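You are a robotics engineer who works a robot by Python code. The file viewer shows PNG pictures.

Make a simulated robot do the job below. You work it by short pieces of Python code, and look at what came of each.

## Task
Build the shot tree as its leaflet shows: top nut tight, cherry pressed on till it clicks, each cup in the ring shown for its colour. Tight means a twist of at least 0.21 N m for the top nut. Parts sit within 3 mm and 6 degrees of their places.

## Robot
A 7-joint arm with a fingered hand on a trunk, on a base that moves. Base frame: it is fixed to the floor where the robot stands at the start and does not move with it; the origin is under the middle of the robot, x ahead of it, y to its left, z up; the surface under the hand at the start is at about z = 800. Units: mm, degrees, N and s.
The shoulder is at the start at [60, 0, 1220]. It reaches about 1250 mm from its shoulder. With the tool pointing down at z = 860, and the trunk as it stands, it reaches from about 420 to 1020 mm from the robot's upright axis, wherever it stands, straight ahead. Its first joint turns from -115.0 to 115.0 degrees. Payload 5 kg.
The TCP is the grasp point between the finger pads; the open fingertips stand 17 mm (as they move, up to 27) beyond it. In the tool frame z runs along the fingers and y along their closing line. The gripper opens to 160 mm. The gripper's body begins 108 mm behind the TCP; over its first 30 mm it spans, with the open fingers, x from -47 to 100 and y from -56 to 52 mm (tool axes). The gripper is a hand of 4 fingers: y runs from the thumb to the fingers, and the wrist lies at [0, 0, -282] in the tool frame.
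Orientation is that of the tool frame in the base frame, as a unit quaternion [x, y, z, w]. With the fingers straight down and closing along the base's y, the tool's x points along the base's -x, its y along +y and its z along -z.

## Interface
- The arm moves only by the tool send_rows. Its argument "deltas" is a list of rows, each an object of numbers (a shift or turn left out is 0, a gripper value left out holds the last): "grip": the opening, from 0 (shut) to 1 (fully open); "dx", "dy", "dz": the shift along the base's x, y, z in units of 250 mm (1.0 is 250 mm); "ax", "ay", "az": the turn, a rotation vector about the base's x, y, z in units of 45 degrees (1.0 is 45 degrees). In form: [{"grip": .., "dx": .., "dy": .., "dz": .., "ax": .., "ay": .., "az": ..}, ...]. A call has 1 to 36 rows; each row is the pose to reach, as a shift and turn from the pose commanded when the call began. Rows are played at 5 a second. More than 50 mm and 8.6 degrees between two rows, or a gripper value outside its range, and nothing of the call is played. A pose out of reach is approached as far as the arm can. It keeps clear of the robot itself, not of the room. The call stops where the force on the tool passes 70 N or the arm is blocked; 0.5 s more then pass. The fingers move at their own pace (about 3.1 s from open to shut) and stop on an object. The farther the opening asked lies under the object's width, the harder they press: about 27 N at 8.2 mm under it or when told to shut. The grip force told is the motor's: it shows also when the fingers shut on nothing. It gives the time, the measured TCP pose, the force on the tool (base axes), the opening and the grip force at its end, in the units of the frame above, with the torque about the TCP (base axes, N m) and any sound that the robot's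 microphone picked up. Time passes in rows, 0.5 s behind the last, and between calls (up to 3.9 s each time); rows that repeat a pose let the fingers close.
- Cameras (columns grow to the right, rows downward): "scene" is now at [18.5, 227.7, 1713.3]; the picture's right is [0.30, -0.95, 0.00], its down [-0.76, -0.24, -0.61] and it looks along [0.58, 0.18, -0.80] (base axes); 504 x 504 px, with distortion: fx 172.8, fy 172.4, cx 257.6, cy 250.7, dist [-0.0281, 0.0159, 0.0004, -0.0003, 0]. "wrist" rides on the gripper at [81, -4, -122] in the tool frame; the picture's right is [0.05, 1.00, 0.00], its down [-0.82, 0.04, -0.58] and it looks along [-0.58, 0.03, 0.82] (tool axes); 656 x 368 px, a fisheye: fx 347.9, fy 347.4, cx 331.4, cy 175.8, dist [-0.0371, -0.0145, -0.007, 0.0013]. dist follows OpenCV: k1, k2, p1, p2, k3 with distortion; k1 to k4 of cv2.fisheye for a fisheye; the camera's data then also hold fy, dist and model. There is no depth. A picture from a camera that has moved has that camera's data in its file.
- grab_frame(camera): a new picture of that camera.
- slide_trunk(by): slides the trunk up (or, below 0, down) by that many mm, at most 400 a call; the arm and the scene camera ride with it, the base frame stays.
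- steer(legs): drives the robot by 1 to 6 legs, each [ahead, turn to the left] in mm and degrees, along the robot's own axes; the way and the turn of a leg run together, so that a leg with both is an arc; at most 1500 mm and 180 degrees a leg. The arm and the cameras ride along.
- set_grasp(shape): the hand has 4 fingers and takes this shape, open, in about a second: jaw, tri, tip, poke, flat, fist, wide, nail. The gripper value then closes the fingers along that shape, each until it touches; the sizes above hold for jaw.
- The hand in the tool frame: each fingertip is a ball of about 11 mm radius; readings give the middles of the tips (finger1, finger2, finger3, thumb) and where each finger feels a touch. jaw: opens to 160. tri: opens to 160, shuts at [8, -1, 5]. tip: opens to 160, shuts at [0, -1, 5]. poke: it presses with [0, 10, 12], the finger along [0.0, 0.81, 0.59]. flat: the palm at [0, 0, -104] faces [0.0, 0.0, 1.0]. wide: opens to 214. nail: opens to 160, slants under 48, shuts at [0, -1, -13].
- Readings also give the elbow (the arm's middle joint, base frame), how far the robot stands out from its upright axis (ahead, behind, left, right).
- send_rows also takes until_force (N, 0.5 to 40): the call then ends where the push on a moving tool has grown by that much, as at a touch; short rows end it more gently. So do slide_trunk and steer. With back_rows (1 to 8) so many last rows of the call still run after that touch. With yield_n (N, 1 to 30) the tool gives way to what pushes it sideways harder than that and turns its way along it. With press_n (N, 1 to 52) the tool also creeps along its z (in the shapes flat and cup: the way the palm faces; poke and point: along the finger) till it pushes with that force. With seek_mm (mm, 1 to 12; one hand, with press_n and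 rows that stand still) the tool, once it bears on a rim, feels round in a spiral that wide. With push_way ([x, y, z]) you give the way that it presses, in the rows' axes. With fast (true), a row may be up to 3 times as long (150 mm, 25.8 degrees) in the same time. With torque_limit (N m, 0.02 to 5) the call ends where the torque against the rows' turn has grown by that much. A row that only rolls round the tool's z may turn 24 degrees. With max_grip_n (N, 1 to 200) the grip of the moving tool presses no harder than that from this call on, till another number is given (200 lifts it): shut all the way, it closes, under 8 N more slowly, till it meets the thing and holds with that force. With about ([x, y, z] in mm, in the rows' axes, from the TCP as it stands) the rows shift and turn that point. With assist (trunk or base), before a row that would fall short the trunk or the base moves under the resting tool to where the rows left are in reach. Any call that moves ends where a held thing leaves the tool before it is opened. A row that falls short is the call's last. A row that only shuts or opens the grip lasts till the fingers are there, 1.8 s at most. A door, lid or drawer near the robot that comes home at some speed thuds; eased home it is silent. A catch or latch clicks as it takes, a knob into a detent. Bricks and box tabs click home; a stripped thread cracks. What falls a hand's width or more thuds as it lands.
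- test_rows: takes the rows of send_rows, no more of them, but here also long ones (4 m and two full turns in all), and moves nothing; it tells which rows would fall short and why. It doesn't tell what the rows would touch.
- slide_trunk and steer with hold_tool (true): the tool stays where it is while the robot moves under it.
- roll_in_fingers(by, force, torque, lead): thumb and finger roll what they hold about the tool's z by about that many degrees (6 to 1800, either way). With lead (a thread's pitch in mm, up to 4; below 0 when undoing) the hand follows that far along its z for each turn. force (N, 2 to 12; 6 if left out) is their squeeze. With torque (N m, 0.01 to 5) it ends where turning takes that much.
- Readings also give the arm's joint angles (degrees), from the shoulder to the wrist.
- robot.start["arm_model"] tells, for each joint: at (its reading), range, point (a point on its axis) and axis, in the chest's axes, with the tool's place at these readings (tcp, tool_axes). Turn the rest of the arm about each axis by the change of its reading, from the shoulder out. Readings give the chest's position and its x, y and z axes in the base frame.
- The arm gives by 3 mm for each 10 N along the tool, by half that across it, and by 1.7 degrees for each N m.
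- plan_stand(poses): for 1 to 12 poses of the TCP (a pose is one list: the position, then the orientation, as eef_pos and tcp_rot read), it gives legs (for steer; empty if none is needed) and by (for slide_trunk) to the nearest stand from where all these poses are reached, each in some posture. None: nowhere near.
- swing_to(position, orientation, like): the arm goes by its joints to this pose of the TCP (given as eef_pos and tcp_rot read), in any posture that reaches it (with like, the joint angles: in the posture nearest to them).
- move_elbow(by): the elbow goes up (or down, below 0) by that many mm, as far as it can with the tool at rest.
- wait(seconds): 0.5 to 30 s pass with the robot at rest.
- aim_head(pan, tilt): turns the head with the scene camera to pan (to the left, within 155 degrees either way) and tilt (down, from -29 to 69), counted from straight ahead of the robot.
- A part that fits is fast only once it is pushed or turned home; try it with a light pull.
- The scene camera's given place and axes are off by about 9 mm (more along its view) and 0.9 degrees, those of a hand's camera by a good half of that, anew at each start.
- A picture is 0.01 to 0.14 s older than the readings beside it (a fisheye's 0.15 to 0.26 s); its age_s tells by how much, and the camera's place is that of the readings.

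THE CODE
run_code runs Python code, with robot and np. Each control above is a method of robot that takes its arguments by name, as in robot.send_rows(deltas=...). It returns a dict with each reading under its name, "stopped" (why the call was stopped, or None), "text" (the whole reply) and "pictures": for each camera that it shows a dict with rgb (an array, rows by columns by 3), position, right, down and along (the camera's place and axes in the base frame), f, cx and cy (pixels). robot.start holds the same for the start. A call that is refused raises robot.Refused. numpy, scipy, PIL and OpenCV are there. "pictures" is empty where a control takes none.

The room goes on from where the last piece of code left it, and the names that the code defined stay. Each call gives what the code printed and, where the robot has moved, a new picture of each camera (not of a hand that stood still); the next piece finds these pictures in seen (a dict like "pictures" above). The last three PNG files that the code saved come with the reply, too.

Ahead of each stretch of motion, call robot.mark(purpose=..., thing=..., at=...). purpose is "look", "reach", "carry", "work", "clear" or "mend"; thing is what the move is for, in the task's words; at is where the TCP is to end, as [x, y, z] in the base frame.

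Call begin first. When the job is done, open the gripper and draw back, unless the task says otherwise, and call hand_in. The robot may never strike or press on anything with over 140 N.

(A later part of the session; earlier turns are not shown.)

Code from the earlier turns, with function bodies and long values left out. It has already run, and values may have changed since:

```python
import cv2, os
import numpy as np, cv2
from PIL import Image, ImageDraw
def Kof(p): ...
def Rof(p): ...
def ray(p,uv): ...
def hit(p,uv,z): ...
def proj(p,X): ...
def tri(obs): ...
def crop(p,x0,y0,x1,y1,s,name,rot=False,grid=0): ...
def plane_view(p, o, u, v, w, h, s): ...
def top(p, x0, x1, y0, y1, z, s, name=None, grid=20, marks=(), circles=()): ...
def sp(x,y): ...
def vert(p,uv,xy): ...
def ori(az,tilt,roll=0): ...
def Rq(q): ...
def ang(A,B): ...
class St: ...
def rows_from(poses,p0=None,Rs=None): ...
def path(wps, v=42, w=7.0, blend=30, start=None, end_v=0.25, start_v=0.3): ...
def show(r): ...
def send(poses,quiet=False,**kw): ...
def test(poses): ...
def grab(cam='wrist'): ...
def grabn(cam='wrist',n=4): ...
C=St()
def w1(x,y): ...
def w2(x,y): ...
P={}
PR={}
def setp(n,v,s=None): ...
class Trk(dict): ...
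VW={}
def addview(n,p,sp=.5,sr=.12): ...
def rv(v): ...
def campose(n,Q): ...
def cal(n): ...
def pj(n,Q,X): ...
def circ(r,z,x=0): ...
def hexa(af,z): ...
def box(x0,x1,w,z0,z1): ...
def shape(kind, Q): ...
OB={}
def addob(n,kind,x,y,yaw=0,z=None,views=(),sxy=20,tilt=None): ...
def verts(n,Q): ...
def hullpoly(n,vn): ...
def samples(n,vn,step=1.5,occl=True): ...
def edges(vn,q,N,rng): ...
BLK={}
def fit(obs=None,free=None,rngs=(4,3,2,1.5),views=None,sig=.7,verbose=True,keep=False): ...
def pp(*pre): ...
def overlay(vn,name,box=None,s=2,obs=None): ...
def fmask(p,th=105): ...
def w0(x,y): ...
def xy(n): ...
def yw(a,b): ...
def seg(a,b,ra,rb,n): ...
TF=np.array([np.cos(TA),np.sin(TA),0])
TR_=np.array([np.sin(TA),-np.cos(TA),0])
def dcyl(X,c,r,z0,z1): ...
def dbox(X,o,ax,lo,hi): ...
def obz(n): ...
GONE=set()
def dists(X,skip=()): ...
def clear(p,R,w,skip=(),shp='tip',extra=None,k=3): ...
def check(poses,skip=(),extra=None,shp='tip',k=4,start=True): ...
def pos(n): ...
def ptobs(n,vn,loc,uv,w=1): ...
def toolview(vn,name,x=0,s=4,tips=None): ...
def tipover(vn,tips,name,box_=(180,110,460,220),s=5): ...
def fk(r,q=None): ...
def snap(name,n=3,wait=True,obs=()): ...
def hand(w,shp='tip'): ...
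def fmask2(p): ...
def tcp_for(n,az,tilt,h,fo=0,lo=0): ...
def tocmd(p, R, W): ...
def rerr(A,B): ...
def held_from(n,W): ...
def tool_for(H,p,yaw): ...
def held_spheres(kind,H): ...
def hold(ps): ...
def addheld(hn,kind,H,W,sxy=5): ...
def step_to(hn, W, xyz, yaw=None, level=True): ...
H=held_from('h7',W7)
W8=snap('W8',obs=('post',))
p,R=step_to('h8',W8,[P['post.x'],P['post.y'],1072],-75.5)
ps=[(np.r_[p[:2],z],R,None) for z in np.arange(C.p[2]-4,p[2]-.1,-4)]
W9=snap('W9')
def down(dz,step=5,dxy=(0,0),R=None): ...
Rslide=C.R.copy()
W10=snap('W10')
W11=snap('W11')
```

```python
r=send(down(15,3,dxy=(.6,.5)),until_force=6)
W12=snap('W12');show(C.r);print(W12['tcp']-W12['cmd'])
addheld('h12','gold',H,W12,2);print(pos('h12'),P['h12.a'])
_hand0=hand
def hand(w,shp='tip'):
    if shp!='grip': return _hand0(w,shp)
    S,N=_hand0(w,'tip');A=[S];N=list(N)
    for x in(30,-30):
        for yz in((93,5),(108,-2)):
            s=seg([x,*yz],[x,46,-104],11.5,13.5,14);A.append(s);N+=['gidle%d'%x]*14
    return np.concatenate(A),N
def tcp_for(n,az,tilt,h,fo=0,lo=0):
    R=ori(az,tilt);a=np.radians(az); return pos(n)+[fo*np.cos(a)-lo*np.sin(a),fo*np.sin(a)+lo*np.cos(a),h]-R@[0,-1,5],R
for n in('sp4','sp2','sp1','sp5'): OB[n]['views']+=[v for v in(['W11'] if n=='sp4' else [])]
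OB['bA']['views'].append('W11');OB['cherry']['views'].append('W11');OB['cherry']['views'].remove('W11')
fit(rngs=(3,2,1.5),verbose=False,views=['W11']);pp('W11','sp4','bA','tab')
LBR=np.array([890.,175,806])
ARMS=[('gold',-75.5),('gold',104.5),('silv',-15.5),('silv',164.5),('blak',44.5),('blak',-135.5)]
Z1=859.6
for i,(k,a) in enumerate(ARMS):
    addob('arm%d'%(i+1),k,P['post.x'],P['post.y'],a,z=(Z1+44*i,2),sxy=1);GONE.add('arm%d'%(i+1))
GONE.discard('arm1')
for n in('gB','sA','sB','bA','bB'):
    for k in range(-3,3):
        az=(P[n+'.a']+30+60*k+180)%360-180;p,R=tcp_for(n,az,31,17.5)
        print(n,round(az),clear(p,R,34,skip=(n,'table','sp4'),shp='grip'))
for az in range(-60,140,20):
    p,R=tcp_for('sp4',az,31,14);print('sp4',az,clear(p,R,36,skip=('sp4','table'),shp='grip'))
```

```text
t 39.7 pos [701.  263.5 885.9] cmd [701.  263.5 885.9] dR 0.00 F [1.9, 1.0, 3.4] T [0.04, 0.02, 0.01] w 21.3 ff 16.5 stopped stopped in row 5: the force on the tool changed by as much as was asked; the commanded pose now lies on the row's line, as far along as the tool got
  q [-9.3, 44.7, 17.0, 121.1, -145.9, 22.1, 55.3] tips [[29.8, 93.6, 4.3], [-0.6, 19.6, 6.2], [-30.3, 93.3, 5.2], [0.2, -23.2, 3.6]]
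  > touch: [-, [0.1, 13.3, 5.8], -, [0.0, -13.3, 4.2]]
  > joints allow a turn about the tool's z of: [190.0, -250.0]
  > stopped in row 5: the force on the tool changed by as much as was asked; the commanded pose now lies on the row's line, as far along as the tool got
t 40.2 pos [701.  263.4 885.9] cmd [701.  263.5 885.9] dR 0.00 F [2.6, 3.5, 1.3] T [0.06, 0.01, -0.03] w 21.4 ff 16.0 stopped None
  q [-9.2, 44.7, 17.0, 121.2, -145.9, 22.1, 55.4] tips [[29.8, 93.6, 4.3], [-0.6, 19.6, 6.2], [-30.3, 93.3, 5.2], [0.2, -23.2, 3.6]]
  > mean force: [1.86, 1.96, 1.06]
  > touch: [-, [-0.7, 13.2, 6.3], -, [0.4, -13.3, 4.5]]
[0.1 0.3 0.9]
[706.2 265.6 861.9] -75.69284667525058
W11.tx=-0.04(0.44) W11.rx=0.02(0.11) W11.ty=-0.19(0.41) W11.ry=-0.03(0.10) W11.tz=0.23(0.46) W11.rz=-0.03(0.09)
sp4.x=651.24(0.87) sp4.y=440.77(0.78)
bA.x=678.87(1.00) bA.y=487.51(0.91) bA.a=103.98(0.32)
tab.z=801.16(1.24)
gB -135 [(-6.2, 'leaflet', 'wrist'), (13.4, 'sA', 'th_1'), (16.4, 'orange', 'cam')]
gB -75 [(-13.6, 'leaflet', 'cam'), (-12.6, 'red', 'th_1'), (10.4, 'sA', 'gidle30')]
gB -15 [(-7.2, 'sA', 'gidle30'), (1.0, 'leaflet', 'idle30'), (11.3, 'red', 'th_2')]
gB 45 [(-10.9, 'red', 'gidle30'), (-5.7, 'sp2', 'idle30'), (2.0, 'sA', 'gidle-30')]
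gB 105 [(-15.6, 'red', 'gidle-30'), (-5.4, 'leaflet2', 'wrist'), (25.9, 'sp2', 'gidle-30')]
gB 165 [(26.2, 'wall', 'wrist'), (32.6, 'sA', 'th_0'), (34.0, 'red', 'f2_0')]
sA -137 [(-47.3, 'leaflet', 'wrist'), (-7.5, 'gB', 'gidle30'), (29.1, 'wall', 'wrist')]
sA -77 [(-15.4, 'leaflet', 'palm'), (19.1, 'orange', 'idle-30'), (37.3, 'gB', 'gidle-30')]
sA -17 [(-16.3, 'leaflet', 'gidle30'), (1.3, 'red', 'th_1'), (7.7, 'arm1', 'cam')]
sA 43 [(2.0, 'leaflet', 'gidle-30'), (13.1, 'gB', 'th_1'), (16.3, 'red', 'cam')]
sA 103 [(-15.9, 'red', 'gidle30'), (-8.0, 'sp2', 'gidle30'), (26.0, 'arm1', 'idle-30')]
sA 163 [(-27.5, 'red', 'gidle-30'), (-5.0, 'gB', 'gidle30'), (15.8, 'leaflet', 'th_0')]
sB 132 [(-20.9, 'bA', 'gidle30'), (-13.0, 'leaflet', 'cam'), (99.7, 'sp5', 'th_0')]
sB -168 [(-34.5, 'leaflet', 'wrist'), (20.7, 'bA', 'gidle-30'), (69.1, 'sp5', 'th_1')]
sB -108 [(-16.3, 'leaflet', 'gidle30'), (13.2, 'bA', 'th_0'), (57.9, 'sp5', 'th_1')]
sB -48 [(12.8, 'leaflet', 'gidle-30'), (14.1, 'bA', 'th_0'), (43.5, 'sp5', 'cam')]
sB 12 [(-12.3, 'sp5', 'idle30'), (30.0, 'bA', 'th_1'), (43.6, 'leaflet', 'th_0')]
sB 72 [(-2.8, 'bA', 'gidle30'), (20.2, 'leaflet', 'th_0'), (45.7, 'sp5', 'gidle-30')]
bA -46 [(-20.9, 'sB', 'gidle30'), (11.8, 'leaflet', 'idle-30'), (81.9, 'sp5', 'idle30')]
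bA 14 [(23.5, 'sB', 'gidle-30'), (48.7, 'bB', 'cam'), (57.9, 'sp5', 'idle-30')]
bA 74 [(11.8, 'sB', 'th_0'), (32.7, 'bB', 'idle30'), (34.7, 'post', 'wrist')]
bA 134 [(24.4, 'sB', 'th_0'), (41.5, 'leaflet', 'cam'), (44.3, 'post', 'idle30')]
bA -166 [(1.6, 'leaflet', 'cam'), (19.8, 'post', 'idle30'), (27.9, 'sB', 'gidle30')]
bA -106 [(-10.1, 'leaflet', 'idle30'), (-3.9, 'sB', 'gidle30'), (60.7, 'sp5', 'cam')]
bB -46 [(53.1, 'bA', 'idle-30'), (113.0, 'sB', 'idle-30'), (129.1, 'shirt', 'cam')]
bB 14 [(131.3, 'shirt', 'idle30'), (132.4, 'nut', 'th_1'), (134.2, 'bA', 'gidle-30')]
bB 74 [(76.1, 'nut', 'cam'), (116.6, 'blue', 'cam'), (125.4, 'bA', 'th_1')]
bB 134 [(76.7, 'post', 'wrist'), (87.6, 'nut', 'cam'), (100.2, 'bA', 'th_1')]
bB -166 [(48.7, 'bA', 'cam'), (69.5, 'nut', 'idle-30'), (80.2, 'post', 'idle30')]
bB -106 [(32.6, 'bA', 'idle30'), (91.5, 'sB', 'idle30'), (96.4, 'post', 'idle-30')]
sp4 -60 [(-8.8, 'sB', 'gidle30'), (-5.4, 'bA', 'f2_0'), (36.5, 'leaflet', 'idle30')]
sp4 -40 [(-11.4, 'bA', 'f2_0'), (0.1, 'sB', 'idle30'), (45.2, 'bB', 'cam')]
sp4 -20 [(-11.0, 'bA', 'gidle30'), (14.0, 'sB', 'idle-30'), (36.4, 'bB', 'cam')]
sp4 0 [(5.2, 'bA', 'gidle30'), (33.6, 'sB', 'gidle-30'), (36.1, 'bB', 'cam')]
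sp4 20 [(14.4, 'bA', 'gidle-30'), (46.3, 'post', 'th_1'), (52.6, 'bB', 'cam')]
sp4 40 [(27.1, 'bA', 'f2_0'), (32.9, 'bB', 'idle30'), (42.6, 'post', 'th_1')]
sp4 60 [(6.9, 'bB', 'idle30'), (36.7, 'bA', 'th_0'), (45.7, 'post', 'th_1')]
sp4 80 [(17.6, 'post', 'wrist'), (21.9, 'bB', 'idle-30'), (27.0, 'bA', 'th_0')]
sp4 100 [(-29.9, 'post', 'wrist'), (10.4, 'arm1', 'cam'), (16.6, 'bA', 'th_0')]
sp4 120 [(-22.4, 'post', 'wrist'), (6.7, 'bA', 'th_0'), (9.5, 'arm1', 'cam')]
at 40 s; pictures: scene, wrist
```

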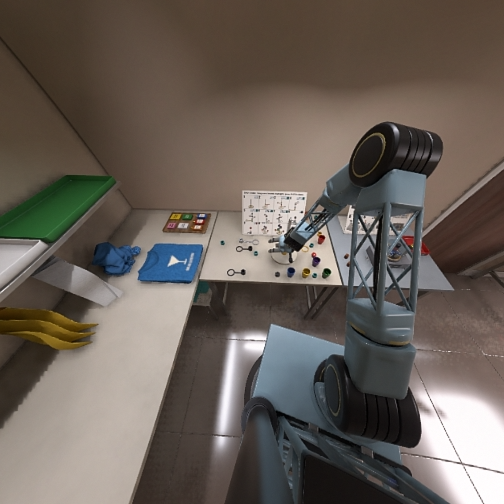

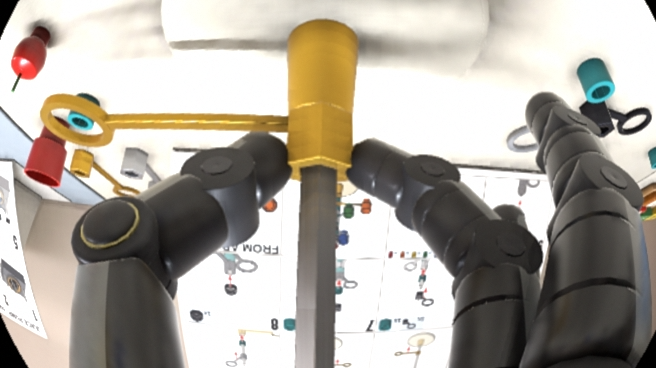

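```python
Z1=861.3
for i in range(6): setp('arm%d.z'%(i+1),Z1+44*i,1.5)
def fwd(R): f=R[:,2].copy();f[2]=0;return f/np.linalg.norm(f)
def tocmd(p,R,W): return p-(W['tcp']-W['cmd']),R@W['R'].T@W['cmdR'] if False else (W['cmdR']@W['R'].T)@R
pg,Rg=tcp_for('sp4',35,31,14)
f=fwd(C.R);p0=C.p.copy();R_=C.R
rel=[(p0+[0,0,.5],R_,38),(p0+[0,0,1],R_,38)]
pa=path([(p0-f*60+[0,0,22],R_,38),(np.array([628,390,900.]),ori(30,31),40),(pg-Rg[:,2]*45,Rg,40)],start=rel[-1],blend=45,v=36)
check(rel+pa,k=6);test(rel+pa)
robot.mark(purpose='clear',thing='first long (gold) arm',at=[float(x) for x in p0-f*60+[0,0,22]])
r=send(rel,quiet=True)
robot.mark(purpose='reach',thing='first spacer',at=[float(x) for x in pg])
r=send(pa)
W13=snap('W13',obs=('sp4','bA','sB'))
overlay('W13','a.png',s=2,obs=['sp4','bA','sB','post','arm1','sp5'])
```

```text
rows 12 clear [(-0.2, 'arm1', 'f2_0', 0), (6.2, 'post', 'f2_0', 0), (30.4, 'sp4', 'f2_0', 11), (38.1, 'bB', 'idle30', 11), (40.7, 'table', 'f2_0', 11), (53.9, 'bA', 'f2_0', 11)]
every row is in reach
fingertips at the last pose, as now bent (base frame): [[556.0, 489.0, 838.0], [620.0, 444.0, 853.0], [598.0, 519.0, 869.0], [644.0, 408.0, 855.0]]
t 44.8 pos [630.1 426.  857.9] cmd [629.6 426.8 858. ] dR 0.31 F [0.6, -0.3, 0.1] T [0.01, -0.01, 0.01] w 40.3 ff 0.2 stopped None
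  q [-22.2, 48.8, 18.2, 116.8, -143.6, 19.7, 47.4] tips [[30.3, 125.1, -15.4], [0.1, 31.0, 5.4], [-29.7, 123.1, -12.5], [0.2, -32.9, 3.6]]
  > joints allow a turn about the tool's z of: [200.0, -240.0]
at 45 s; pictures: scene, wrist, a.png
```

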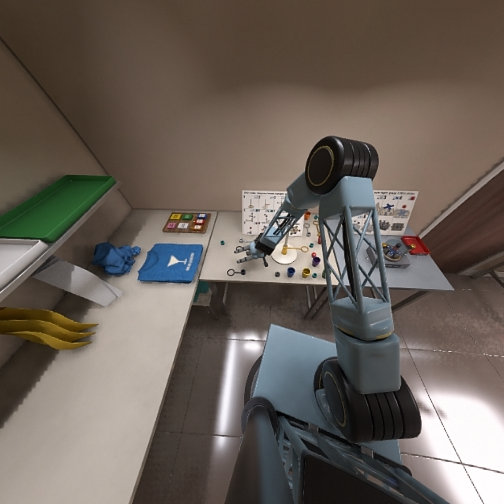

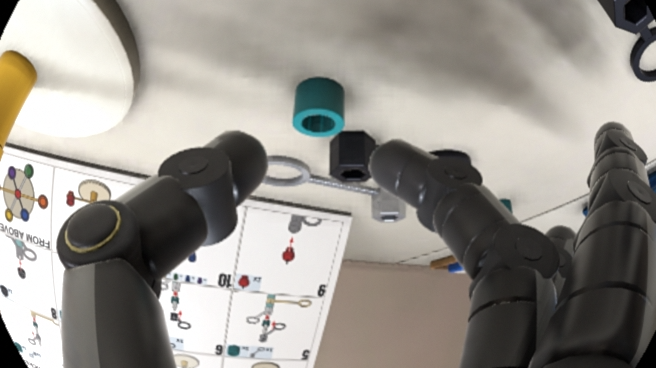

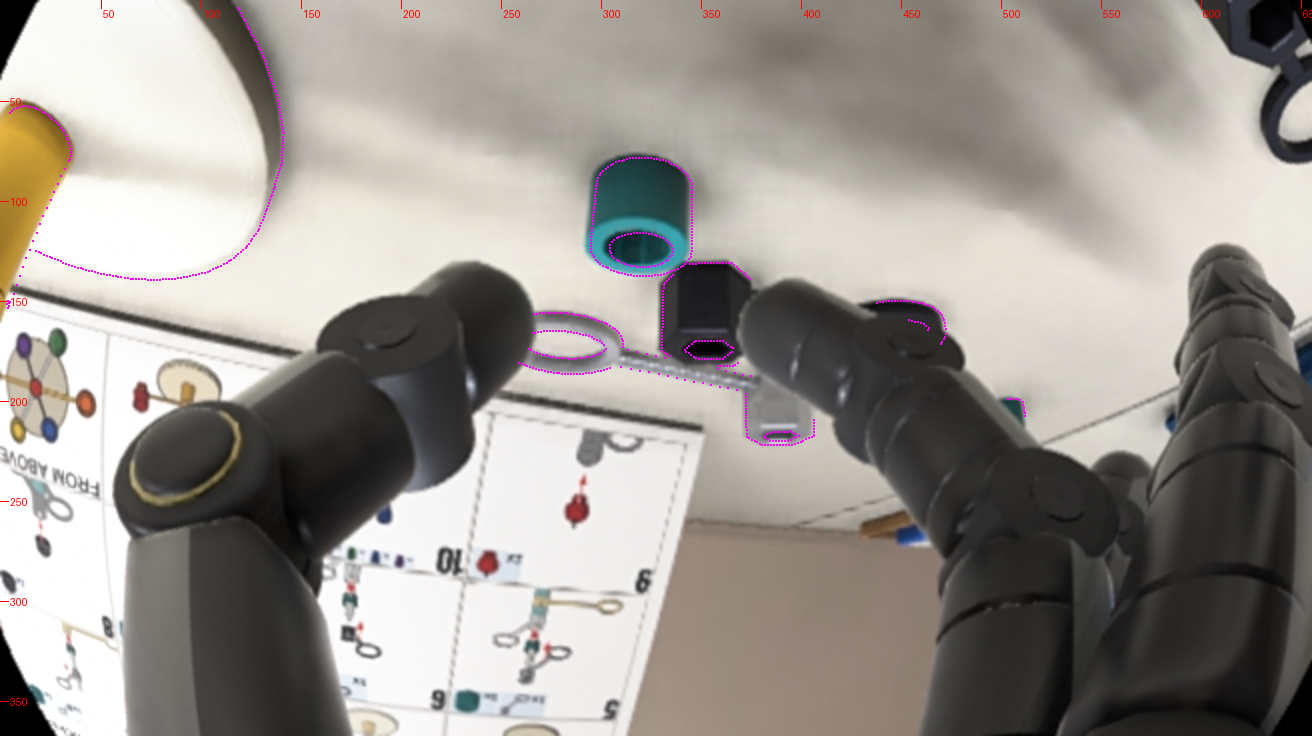

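```python
fit(rngs=(3,2,1.5),verbose=False,views=['W13']);pp('cw','W13','sp4','sp','tab','bA','sB')
pg,Rg=tcp_for('sp4',35,31,14.5)
pc,Rc=tocmd(pg,Rg,W13);print(W13['tcp']-W13['cmd'],rerr(W13['R'],W13['cmdR']))
pa=path([(pc,Rc,38)],v=16);check(pa)
r=send(pa+[(pc,Rc,38)])
r=send([(C.p,C.R,17)]*2,max_grip_n=16)
W14=snap('W14',wait=False)
print(W14['tcp']-pg)
overlay('W14','a.png',s=2,obs=['sp4'])
```

```text
cw.tx=4.29(0.49) cw.rx=0.60(0.06) cw.ty=0.09(1.01) cw.ry=0.53(0.09) cw.tz=14.61(0.78) cw.rz=0.27(0.07) cw.f=-0.15(0.11)
W13.tx=0.25(0.41) W13.rx=-0.04(0.08) W13.ty=0.16(0.36) W13.ry=0.09(0.10) W13.tz=0.21(0.44) W13.rz=0.00(0.09)
sp4.x=651.01(0.64) sp4.y=440.08(0.62)
sp.r=12.66(0.06) sp.h=19.79(0.12) sp.ri=7.97(0.10)
tab.z=801.42(1.20)
bA.x=678.72(0.74) bA.y=486.82(0.71) bA.a=104.01(0.25)
sB.x=726.56(0.91) sB.y=570.11(0.94) sB.a=-77.76(0.28)
[ 0.2 -1.6 -0.5] [ 0.  -0.4  0.1]
rows 6 clear [(3.2, 'table', 'f2_0', 5), (5.5, 'sp4', 'th_0', 5), (24.3, 'bA', 'f2_0', 5), (37.6, 'bB', 'idle30', 1)]
t 46.7 pos [648.  440.5 820.2] cmd [648.1 441.  820.7] dR 0.50 F [0.3, -0.2, 1.5] T [-0.03, 0.02, -0.01] w 38.6 ff 0.2 stopped None
  q [-23.1, 53.8, 17.3, 111.7, -143.5, 19.3, 46.6] tips [[30.3, 125.1, -15.4], [-0.2, 30.4, 5.7], [-30.4, 121.8, -12.3], [-0.4, -31.8, 4.1]]
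  > touch: [-, -, -, [8.2, -36.3, 18.6]]
  > joints allow a turn about the tool's z of: [200.0, -240.0]
t 48.3 pos [646.9 439.  819.4] cmd [648.1 441.  820.7] dR 0.13 F [-1.0, 0.9, 2.1] T [0.17, 0.24, -0.05] w 21.6 ff 11.6 stopped None
  q [-22.8, 53.8, 17.6, 111.8, -143.8, 19.1, 46.8] tips [[30.3, 112.2, -5.6], [-0.2, 19.5, 5.6], [-29.9, 106.9, -1.2], [-0.5, -23.3, 3.9]]
  > mean force: [0.05, -0.02, 1.15]
  > touch: [[35.1, 111.9, 3.4], [-0.4, 12.2, 5.8], -, [-0.2, -11.3, 3.1]]
  > joints allow a turn about the tool's z of: [200.0, -240.0]
[-1.   0.9  1.6]
at 48 s; pictures: scene, wrist, a.png
```

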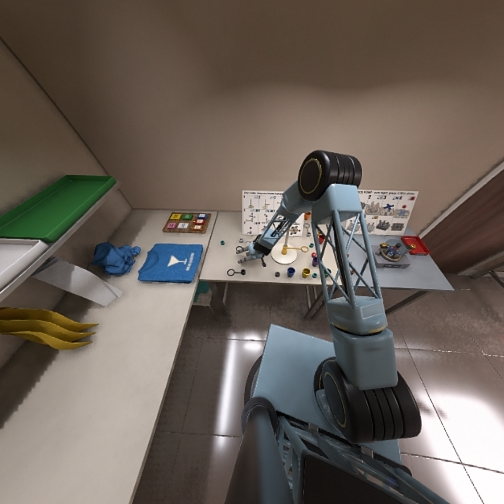

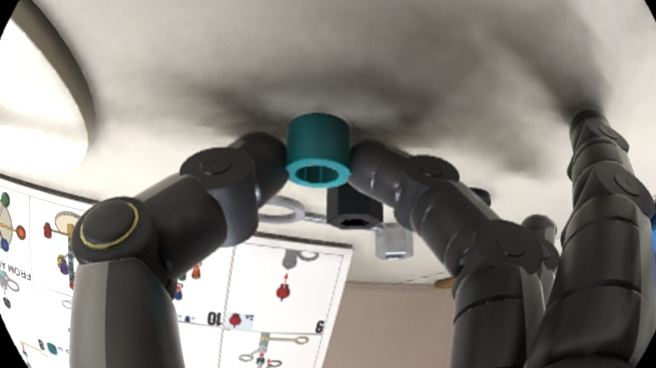

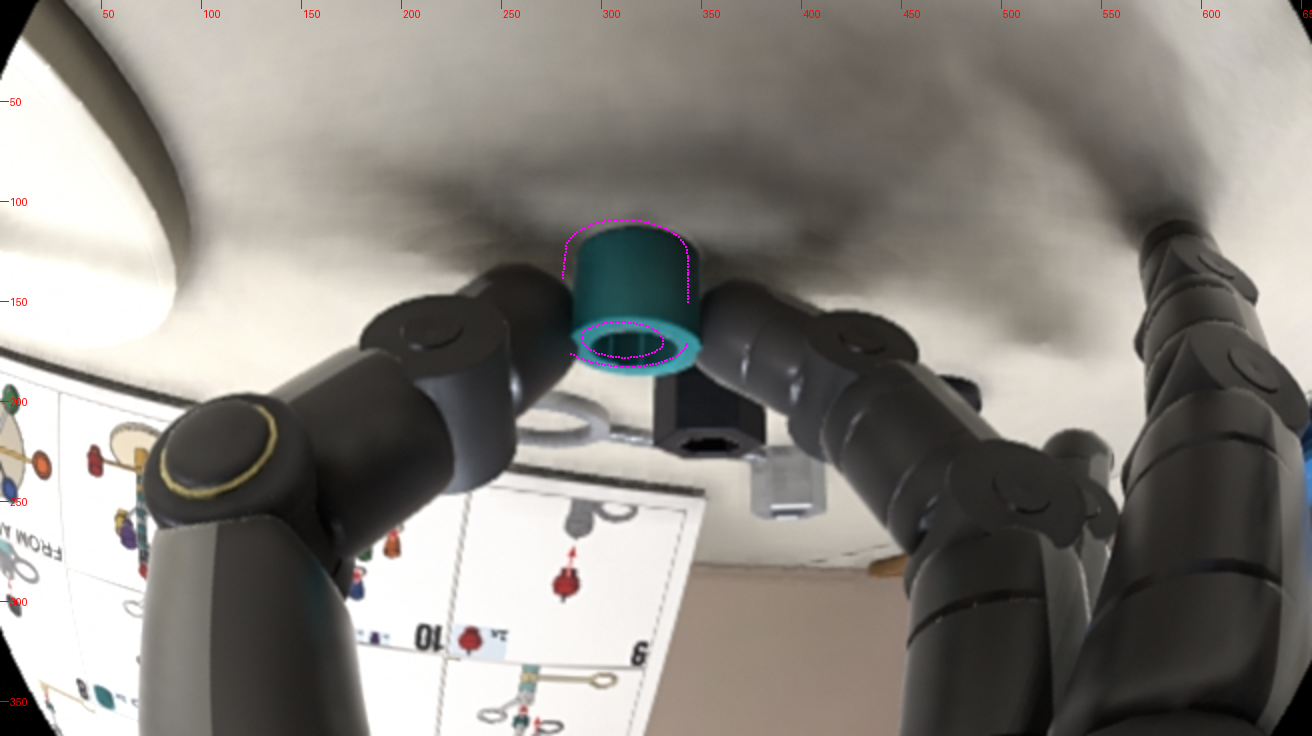

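```python
def fit_held(hn,kind,H,W,rngs=(5,3,2,1.5),s=3):
    addheld(hn,kind,H,W,s)
    if kind in('sp','cup','cherry','nut'): PR[hn+'.a']=(P[hn+'.a'],1e-3)
    fit([hn],free=lambda k:k.startswith(hn+'.'),rngs=rngs,verbose=True)
    return held_from(hn,W)
H=held_from('sp4',W14);H=fit_held('h14','sp',H,W14,rngs=(7,5,3,2,1.5));print(H[0]);pp('h14')
GONE.add('sp4')
def above_post(H,yaw,zb):
    p,R=tool_for(H,[P['post.x'],P['post.y'],zb],yaw);return p-[1.3,.6,2.],R
H=(H[0],held_from('sp4',W14)[1])
pt_,Rt_=above_post(H,0,1126)
pa=path([(C.p+[-3,-3,60],C.R,22),(np.array([660,360,pt_[2]-10]),Rt_,22),(pt_+[-8,20,18],Rt_,22),(pt_,Rt_,22)],blend=70,v=42)
pa=[(p,R,22) for p,R,g in pa];check(pa,extra=held_spheres('sp',H),shp='grip',k=5)
robot.mark(purpose='carry',thing='first spacer onto the post',at=[float(pt_[0]),float(pt_[1]),905.])
r=send([(p,R,0) for p,R,g in pa]);C.g=22
W15=snap('W15',obs=('post',))
addheld('h15','sp',H,W15,2)
fit(['post','h15'],rngs=(5,3,2,1.5),views=['W15'],free=lambda k:k.split('.')[0] in('post','h15','W15'));pp('W15','post','h15')
overlay('W15','a.png',(260,0,380,200),6)
```

```text
h14/W14 0.74
[ 8.2 -1.9 17.6]
h14.x=650.01(0.68) h14.y=439.95(0.59) h14.z=802.39(0.41) h14.u=-5.89(0.94) h14.v=1.67(0.89)
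rows 13 clear [(-7.3, 'table', 'gidle30', 0), (1.6, 'post', 'held', 12), (23.6, 'bA', 'f2_0', 0), (41.9, 'bB', 'idle30', 0), (64.5, 'sB', 'held', 0)]
t 51.4 pos [ 703.   265.2 1144.3] cmd [ 703.   265.2 1143.4] dR 0.37 F [-0.3, 0.1, -0.2] T [0.01, -0.04, -0.03] w 21.3 ff 6.9 stopped None
  q [-31.2, 18.8, -14.4, 116.6, -138.2, -19.7, 37.0] tips [[29.9, 94.4, 3.9], [-0.2, 19.5, 5.6], [-30.7, 94.3, 3.7], [-0.5, -22.9, 2.9]]
  > touch: [-, [0.5, 11.9, 6.1], -, [-0.2, -12.4, 4.5]]
  > joints allow a turn about the tool's z of: [160.0, -230.0]
post/W15 0.36 h15/W15 0.81
W15.tx=-1.02(0.28) W15.rx=0.00(0.12) W15.ty=-0.04(0.48) W15.ry=-0.14(0.10) W15.tz=-0.07(0.47) W15.rz=-0.01(0.10)
post.af=13.84(0.11) post.z=298.02(3.00) post.x=706.91(0.11) post.y=265.39(0.05) post.a=-15.61(0.28)
h15.x=706.06(0.84) h15.y=263.27(0.63) h15.z=1125.87(0.68) h15.u=-7.27(0.81) h15.v=0.26(0.81)
at 52 s; pictures: scene, wrist, a.png
```

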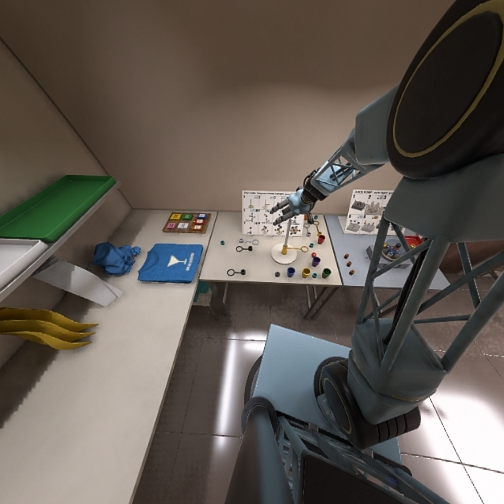

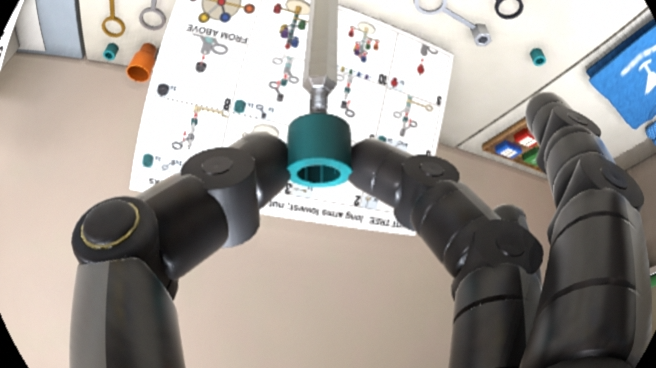

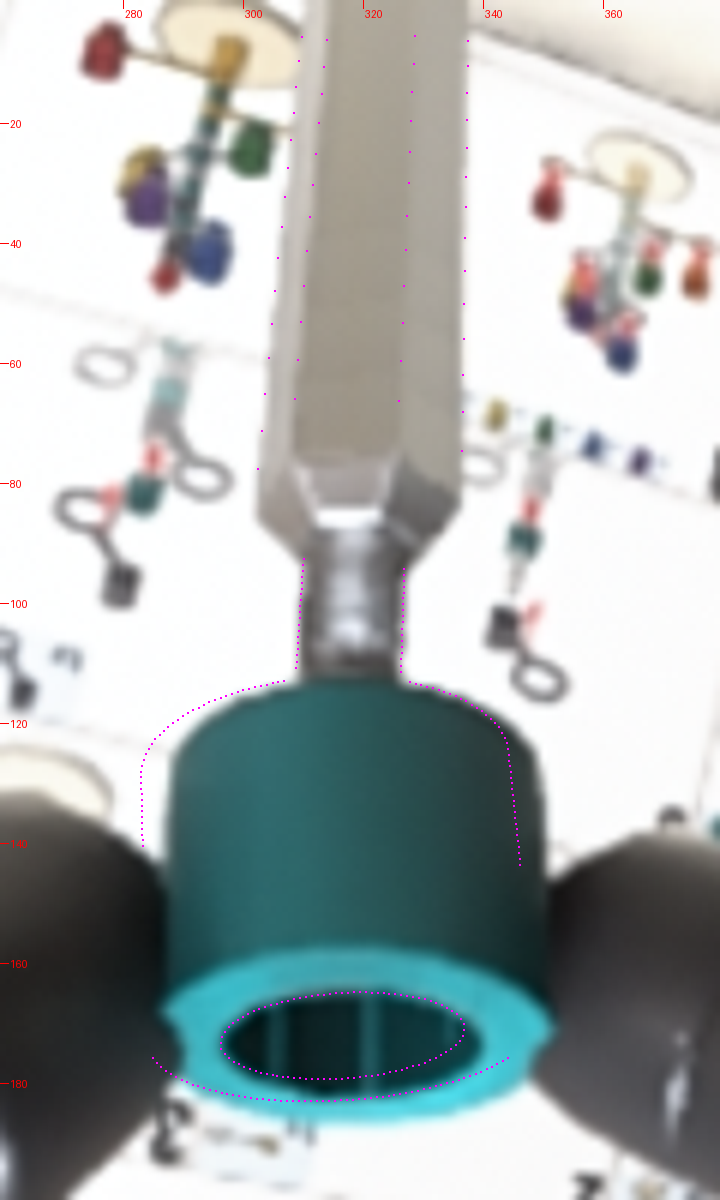

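```python
show(C.r)
_shape0=shape
def shape(kind,Q):
    s=_shape0(kind,Q)
    if kind=='sp': s=s+[('l',circ(Q['sp.r'],Q['sp.h']))]
    if kind in('gold','silv','blak'): s=s+[('l',hexa(Q['hub.af'],Q['hub.h']))]
    if kind=='cup': s=s+[('l',circ(Q['cup.r3']-.8,Q['cup.h']))][:0]
    return s
BLK.clear()
del OB['h14']
for n in('h7','h8','h9','h10','h11','h12'): del OB[n]
H=(np.array([8.8,0,17.]),H[1])
addheld('h15','sp',H,W15,3);PR['h15.u']=(0,2);PR['h15.v']=(0,2)
OB['post']['views'].remove('W15');OB['post']['views'].append('W15')
fit(['h15'],rngs=(4,3,2,1.5),free=lambda k:k.startswith('h15'))
fit(rngs=(2,1.5),verbose=False);pp('cw','tab','sp','post','stud','W7','W8','W15','h15');print(held_from('h15',W15)[0])
overlay('W15','a.png',(260,0,380,200),6)
```

```text
t 51.9 pos [ 703.1  264.8 1144.2] cmd [ 703.   265.2 1143.4] dR 0.20 F [0.2, -0.3, 0.2] T [-0.04, -0.02, 0.0] w 21.3 ff 7.0 stopped None
  q [-31.3, 18.8, -14.5, 116.6, -138.2, -19.7, 37.1] tips [[30.1, 94.8, 5.0], [-0.2, 19.5, 5.6], [-30.6, 95.0, 4.3], [-0.5, -22.9, 2.9]]
  > mean force: [-0.2, -0.07, -0.37]
  > touch: [-, [0.3, 12.3, 6.2], -, [-0.5, -12.1, 4.1]]
h15/W15 0.38
cw.tx=4.09(0.59) cw.rx=0.58(0.06) cw.ty=0.12(1.50) cw.ry=0.54(0.10) cw.tz=14.40(1.02) cw.rz=0.26(0.07) cw.f=-0.15(0.11)
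tab.z=801.58(1.79)
sp.r=12.75(0.06) sp.h=19.50(0.11) sp.ri=8.05(0.10)
post.af=13.84(0.13) post.z=298.00(3.00) post.x=706.85(0.50) post.y=265.54(0.48) post.a=-15.60(0.29)
stud.z=315.53(0.57) stud.r=3.80(0.05)
W7.tx=0.92(0.33) W7.rx=0.02(0.08) W7.ty=-0.13(0.44) W7.ry=0.03(0.08) W7.tz=-0.08(0.48) W7.rz=0.05(0.09)
W8.tx=-0.21(0.34) W8.rx=0.00(0.12) W8.ty=-0.01(0.50) W8.ry=-0.04(0.11) W8.tz=-0.00(0.49) W8.rz=-0.03(0.11)
W15.tx=-0.79(0.34) W15.rx=0.01(0.12) W15.ty=-0.08(0.49) W15.ry=-0.11(0.10) W15.tz=-0.02(0.48) W15.rz=0.01(0.10)
h15.x=703.92(0.81) h15.y=264.61(0.70) h15.z=1127.80(1.80) h15.u=-0.55(0.50) h15.v=-1.40(0.50)
[ 7.8  0.  15.9]
at 52 s; pictures: a.png
```

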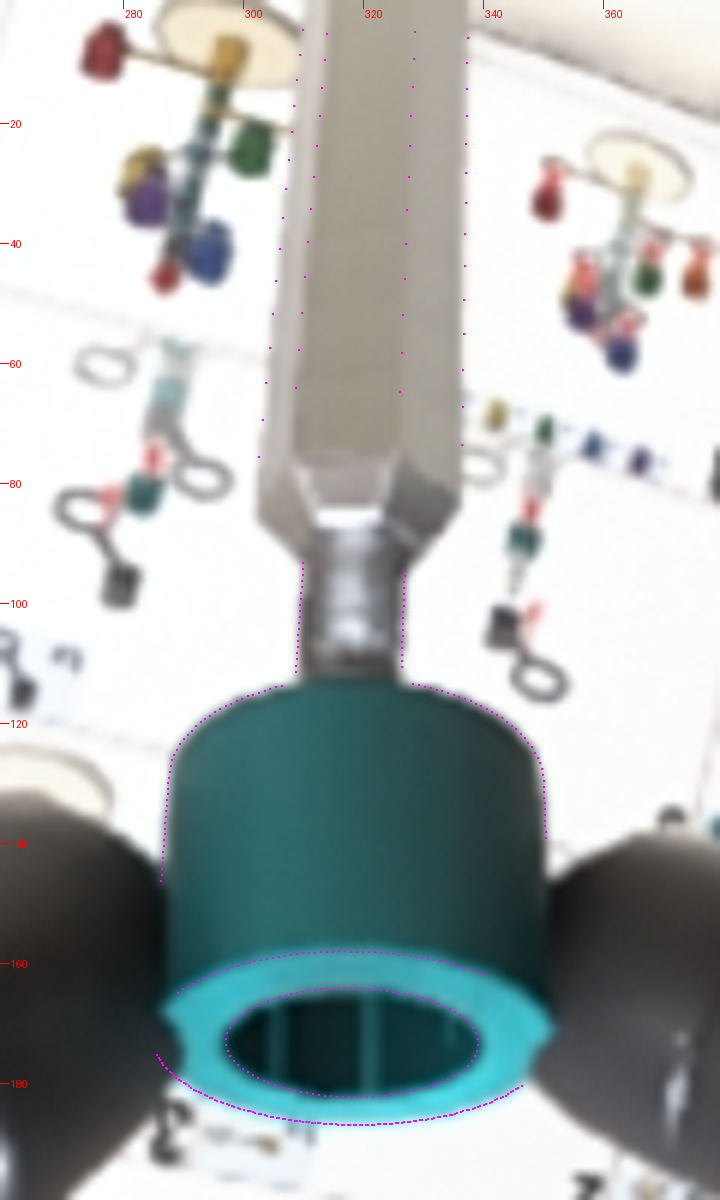

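```python
P['h15.x']+=.57;P['h15.y']+=.4;P['h15.u']*=.3;P['h15.v']*=.3
H=held_from('h15',W15)
p,R=step_to('h15',W15,[P['post.x'],P['post.y'],1112])
r=send([(np.r_[p[:2],C.p[2]-4],R,None),(np.r_[p[:2],C.p[2]-10],R,None),(p,R,None)],quiet=True)
r=send(down(36,4),until_force=5,yield_n=1.5)
W16=snap('W16');show(C.r);addheld('h16','sp',H,W16,2);print(pos('h16'),W16['tcp']-W16['cmd'])
overlay('W16','a.png',(220,0,420,300),4,obs=['h16','post'])
```

```text
t 55.1 pos [ 705.6  263.5 1091.4] cmd [ 705.6  263.5 1091.4] dR 0.00 F [-0.8, -0.7, -0.5] T [-0.02, -0.03, 0.01] w 21.5 ff 6.7 stopped None
  q [-25.6, 23.0, -7.9, 117.8, -130.4, -14.9, 28.3] tips [[30.1, 94.8, 5.0], [-0.2, 19.5, 5.6], [-30.6, 95.0, 4.3], [0.5, -23.4, 3.6]]
  > touch: [-, [0.6, 11.5, 6.0], -, [0.4, -11.9, 3.5]]
  > joints allow a turn about the tool's z of: [160.0, -230.0]
t 55.6 pos [ 705.6  263.5 1091.9] cmd [ 705.6  263.5 1091.4] dR 0.00 F [-0.2, -0.3, -0.8] T [0.01, -0.02, 0.0] w 21.5 ff 7.5 stopped None
  q [-25.6, 23.0, -7.9, 117.8, -130.4, -14.9, 28.3] tips [[30.1, 94.8, 5.0], [-0.2, 19.5, 5.6], [-30.6, 95.0, 4.3], [0.5, -23.4, 3.6]]
  > mean force: [-0.09, 0.03, -0.1]
  > touch: [-, [-0.6, 12.1, 6.4], -, [-0.4, -11.9, 3.8]]
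[ 705.8  265.4 1074.8] [-1.5  0.6  1.1]
at 56 s; pictures: scene, wrist, a.png
```

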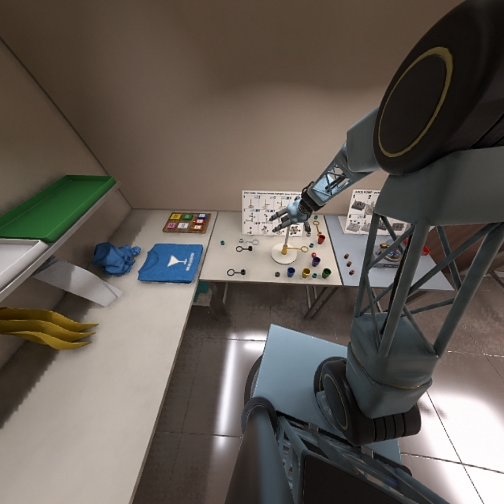

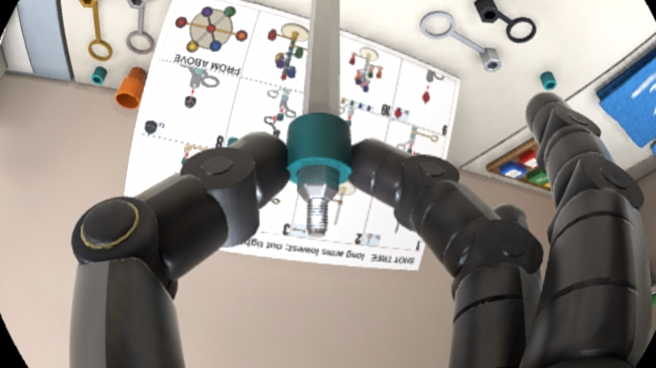

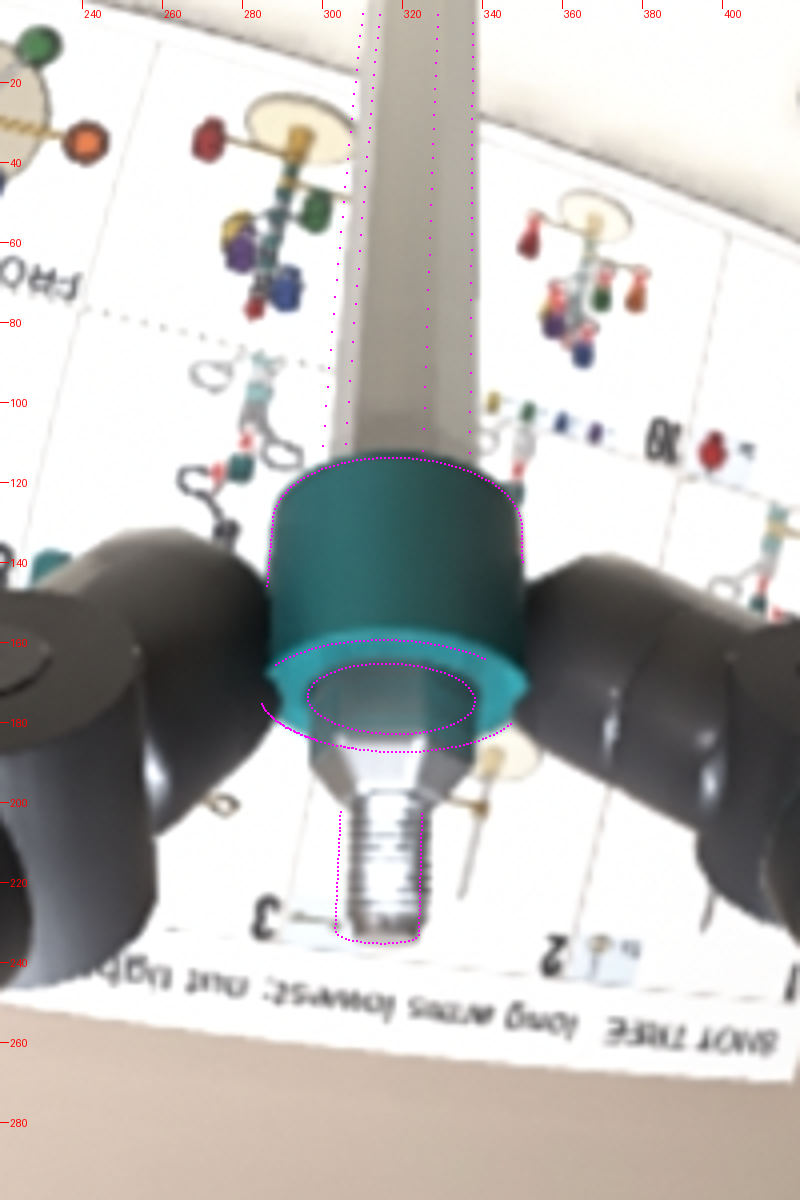

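```python
def slide(zb,seat,step=8):
    z0=C.p[2]
    if zb-seat>14:
        r=send(down(zb-seat-8,step),yield_n=1.2)
        if r['stopped']: return r
    rem=zb-(z0-C.p[2])-seat
    r=send(down(rem+5,3),until_force=3.5,yield_n=1.5)
    print('went',z0-C.p[2],'bottom at',zb-(z0-C.p[2]),'expected',seat);return r
slide(pos('h16')[2],Z1+24)
W17=snap('W17');addheld('h17','sp',H,W17,2);print(pos('h17'),W17['tcp']-W17['cmd'])
overlay('W17','a.png',s=2,obs=['h17','post','arm1'])
```

```text
t 60.7 pos [705.2 264.7 909.4] cmd [705.2 264.7 909.4] dR 0.00 F [-0.4, 0.7, -0.2] T [-0.04, -0.01, 0.02] w 22.0 ff 6.9 stopped None
  q [9.3, 47.0, 34.5, 118.8, -128.7, 15.1, 11.1] tips [[30.1, 94.8, 5.0], [-0.2, 19.5, 5.6], [-30.6, 95.0, 4.3], [0.5, -23.4, 3.6]]
  > touch: [-, [-0.2, 12.0, 6.1], -, [0.1, -12.1, 3.7]]
  > joints allow a turn about the tool's z of: [210.0, -220.0]
t 62.2 pos [705.5 264.6 901.6] cmd [705.5 264.6 901.6] dR 0.00 F [-0.5, -0.5, 1.7] T [0.02, -0.01, -0.01] w 22.7 ff 9.4 stopped stopped in row 5: the force on the tool changed by as much as was asked; the commanded pose now lies on the row's line, as far along as the tool got
  q [9.8, 48.1, 35.1, 118.7, -129.5, 15.9, 11.2] tips [[30.1, 94.8, 5.0], [0.5, 20.2, 5.4], [-30.6, 95.0, 4.3], [0.5, -23.4, 3.6]]
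  > touch: [-, [0.0, 12.0, 4.7], -, [-0.2, -11.8, 2.3]]
  > joints allow a turn about the tool's z of: [210.0, -220.0]
  > stopped in row 5: the force on the tool changed by as much as was asked; the commanded pose now lies on the row's line, as far along as the tool got
went 189.80000000000007 bottom at 885.0032186516049 expected 885.3
[707.9 265.6 886. ] [ 0.8 -0.3  2.1]
at 63 s; pictures: scene, wrist, a.png
```

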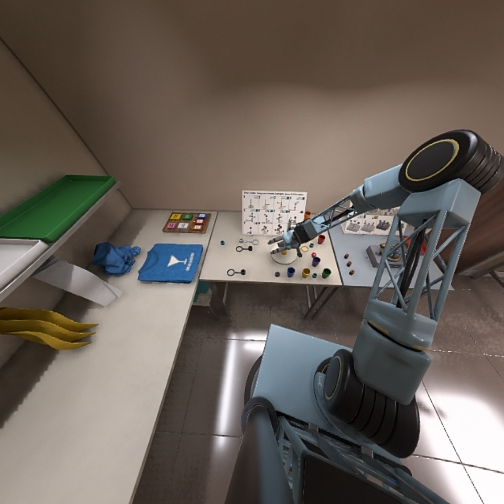

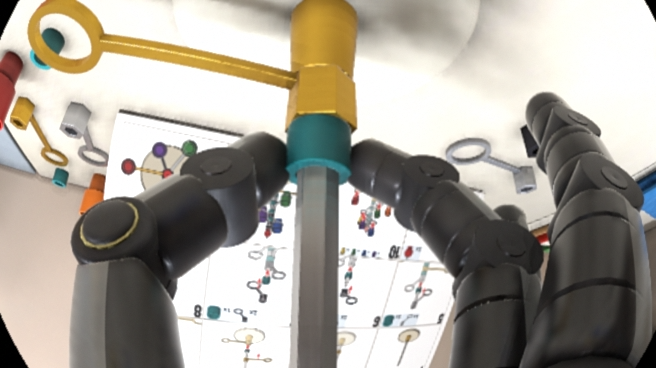

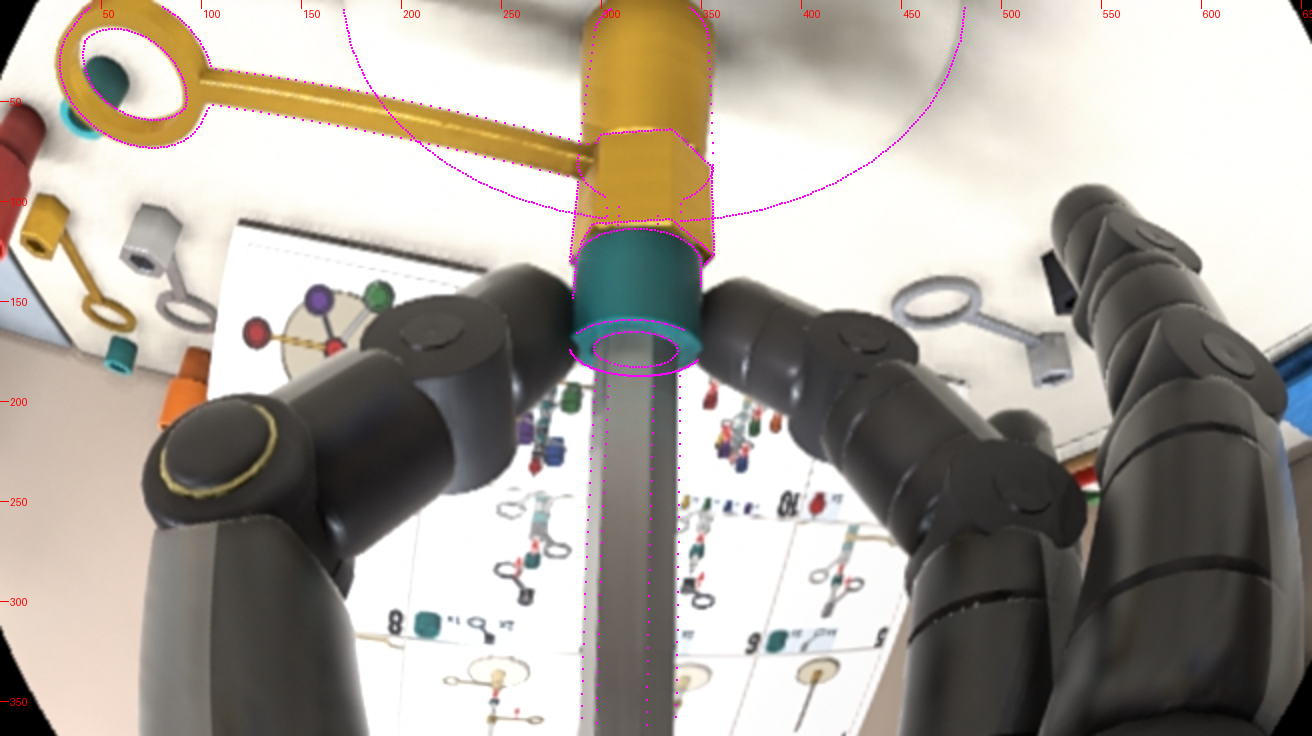

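```python
def corner(vn,uv):
    g=cv2.cvtColor(VW[vn]['rgb'],cv2.COLOR_RGB2GRAY);return uv
ims=[]
for vn,uv in(('W10',(206,30)),('W17',(119,110)),('W11',(174,141)),('W1',(348,177)),('W10',(197,277)),('W7',(214,188)),('W16',(124,226)),('W1',(337,247))):
    x,y=uv;ims.append(np.array(crop(VW[vn],x-15,y-15,x+15,y+15,10,'t.png',grid=5)))
Image.fromarray(np.concatenate([np.concatenate(ims[:4],1),np.concatenate(ims[4:],1)],0)).save('a.png');os.remove('t.png')
```

```text
at 63 s; pictures: a.png
```

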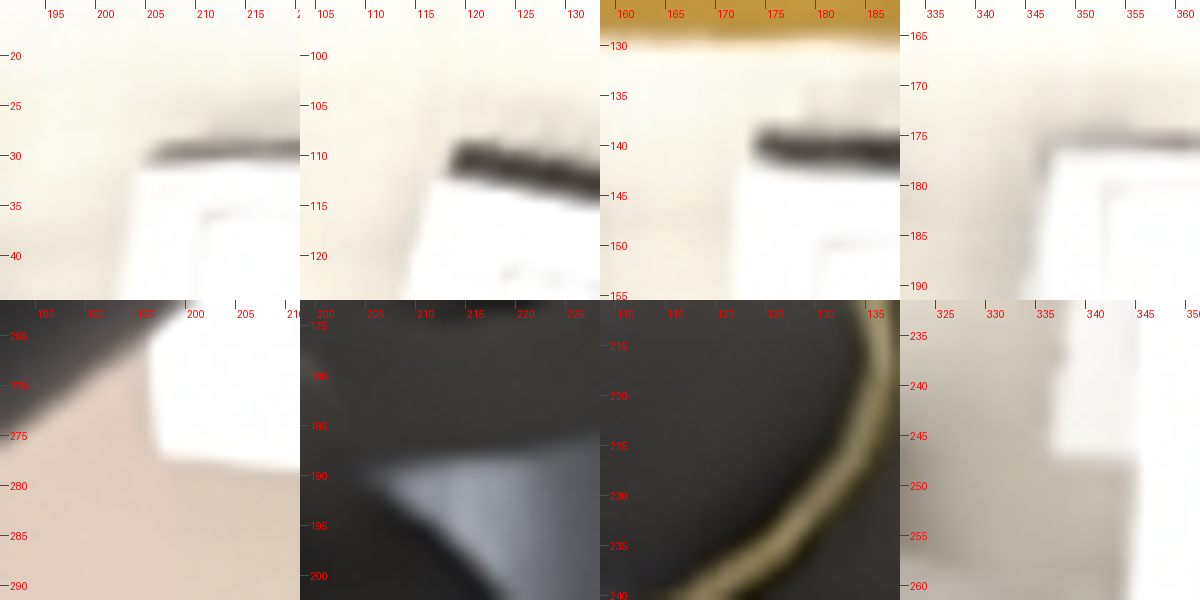

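```python
X,e=tri([(cal('W10'),[204.5,31.3]),(cal('W17'),[116.8,112.3]),(cal('W11'),[172.3,142]),(cal('W1'),[347,176.5])]);print(X,e);LBR=X
X2,e=tri([(cal('W10'),[197.3,277.3]),(cal('W2'),w2(1123,311)),(cal('W15'),[131,190])]);print(X2,e)
print(hit(cal('W1'),[336.3,247],805), hit(cal('W13'),[351,214.5],X[2]))
d=X2-LBR;print(np.degrees(np.arctan2(d@TF,d[2])),d@TR_,np.linalg.norm(d))
dX=ray(cal('W10'),[197.3,277.3])[0];o=cal('W10')['position'];X3=o+dX*((LBR-o)@TR_)/(dX@TR_);d=X3-LBR;print(X3,np.degrees(np.arctan2(d@TF,d[2])),np.linalg.norm(d))
```

```text
[891.4 174.6 805.7] [array([-0.2, -0. ]), array([ 0.4, -0.7]), array([0.1, 0.8]), array([-0.1, -0. ])]
[1029.9  210.8 1069.1] [array([0.3, 0.5]), array([0.6, 0.1]), array([-0.9, -0.8])]
[1073.   219.5  805. ] [787.9 580.5 805.7]
28.53209541350957 0.1363197879352123 299.7952047001991
[1028.   210.4 1068.6] 28.24791687888028 298.41795174685285
at 63 s; pictures: none, as the robot has not moved
```

```python
LEAN=np.radians(28.4)
_d0=dists
def dists(X,skip=()):
    D=_d0(X,skip);up=np.array([0,0,1])*np.cos(LEAN)+TF*np.sin(LEAN);nb=TF*np.cos(LEAN)-np.array([0,0,1])*np.sin(LEAN)
    D['leaflet']=np.minimum(dbox(X,LBR,[-TR_,up,nb],[0,0,0],[420,300,4]),dbox(X,LBR,[-TR_,TF,[0,0,1]],[0,0,-10],[420,190,0]))
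    L2=np.array([1016,-117,805.])
    D['leaflet2']=np.minimum(dbox(X,L2,[TR_,up,nb],[-8,0,-10],[430,310,10]),dbox(X,L2,[TR_,TF,[0,0,1]],[-8,0,-10],[430,190,0]))
    return D
addob('s1','sp',P['post.x'],P['post.y'],z=(Z1+24,1))
pp('gB','sA','red','sp2')
for az,tilt,fo,lo in[(-15,31,0,0),(-19,31,2,0),(-19,31,2,-2),(-21,31,2,-2),(-19,29,2,-2),(-19,36,2,-2)]:
    p,R=tcp_for('gB',az,tilt,17.5,fo,lo)
    print(az,tilt,fo,lo,[clear(p+[0,0,dz],R,36,skip=('gB','table'),k=2) for dz in(0,12,25)])
```

```text
gB.x=943.77(0.64) gB.y=56.87(0.55) gB.a=14.81(0.20)
sA.x=917.81(0.63) sA.y=131.57(0.53) sA.a=12.94(0.26)
red.x=872.27(0.51) red.y=46.35(0.46)
sp2.x=824.02(0.46) sp2.y=99.74(0.43)
-15 31 0 0 [[(2.6, 'leaflet', 'idle30'), (11.6, 'red', 'th_2')], [(-0.1, 'leaflet', 'idle30'), (15.5, 'red', 'th_1')], [(-2.1, 'leaflet', 'idle30'), (19.9, 'red', 'th_1')]]
-19 31 2 0 [[(4.2, 'leaflet', 'idle30'), (9.2, 'red', 'th_2')], [(4.9, 'leaflet', 'idle30'), (13.3, 'red', 'th_1')], [(2.9, 'leaflet', 'idle30'), (18.4, 'red', 'th_1')]]
-19 31 2 -2 [[(4.7, 'leaflet', 'idle30'), (10.2, 'red', 'th_2')], [(6.3, 'leaflet', 'idle30'), (14.2, 'red', 'th_1')], [(4.1, 'leaflet', 'idle30'), (19.0, 'red', 'th_1')]]
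-21 31 2 -2 [[(5.3, 'leaflet', 'idle30'), (8.4, 'red', 'th_2')], [(7.7, 'leaflet', 'idle30'), (12.3, 'red', 'th_1')], [(6.3, 'leaflet', 'idle30'), (17.3, 'red', 'th_1')]]
-19 29 2 -2 [[(5.9, 'leaflet', 'idle30'), (12.1, 'red', 'th_2')], [(6.8, 'leaflet', 'idle30'), (15.6, 'red', 'th_1')], [(4.4, 'leaflet', 'idle30'), (20.1, 'red', 'th_1')]]
-19 36 2 -2 [[(1.9, 'leaflet', 'idle30'), (5.4, 'red', 'th_2')], [(5.4, 'leaflet', 'idle30'), (10.6, 'red', 'th_1')], [(3.6, 'leaflet', 'idle30'), (16.1, 'red', 'th_1')]]
at 63 s; pictures: none, as the robot has not moved
```

```python
def release(w=38,lift=1):
    return [(C.p+[0,0,lift/2],C.R,w),(C.p+[0,0,lift],C.R,w)]
pg,Rg=tcp_for('gB',-18.5,30,17.8,1.5,-1.5)
rel=release();f=fwd(C.R);p0=C.p.copy()
pre=pg+[0,0,48]+14*TR_
pa=path([(p0-f*65+[0,0,25],C.R,38),(np.array([640,130,950.]),ori(10,30),38),(np.array([760,30,950.]),ori(-15,30),38),(pre+[-20,-15,40],Rg,38),(pre,Rg,38)],start=rel[-1],blend=70,v=42)
check(rel+pa,k=6);test(rel+pa)
check(path([(pg+[0,0,25],Rg,37),(pg,Rg,36)],start=pa[-1],v=12,blend=10),start=False)
```

```text
rows 19 clear [(1.2, 's1', 'f2_0', 0), (4.8, 'arm1', 'f2_0', 0), (6.2, 'post', 'f2_0', 0), (11.1, 'leaflet', 'idle30', 17), (30.4, 'gB', 'f2_0', 18), (39.2, 'red', 'th_0', 18)]
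every row is in reach
fingertips at the last pose, as now bent (base frame): [[955.0, 141.0, 853.0], [956.0, 61.0, 868.0], [1003.0, 124.0, 884.0], [941.0, 21.0, 870.0]]
rows 7 clear [(3.6, 'gB', 'f2_0', 4), (4.3, 'leaflet', 'idle30', 2), (5.9, 'table', 'f2_0', 5), (11.3, 'red', 'th_2', 5)]
at 63 s; pictures: scene, wrist
```

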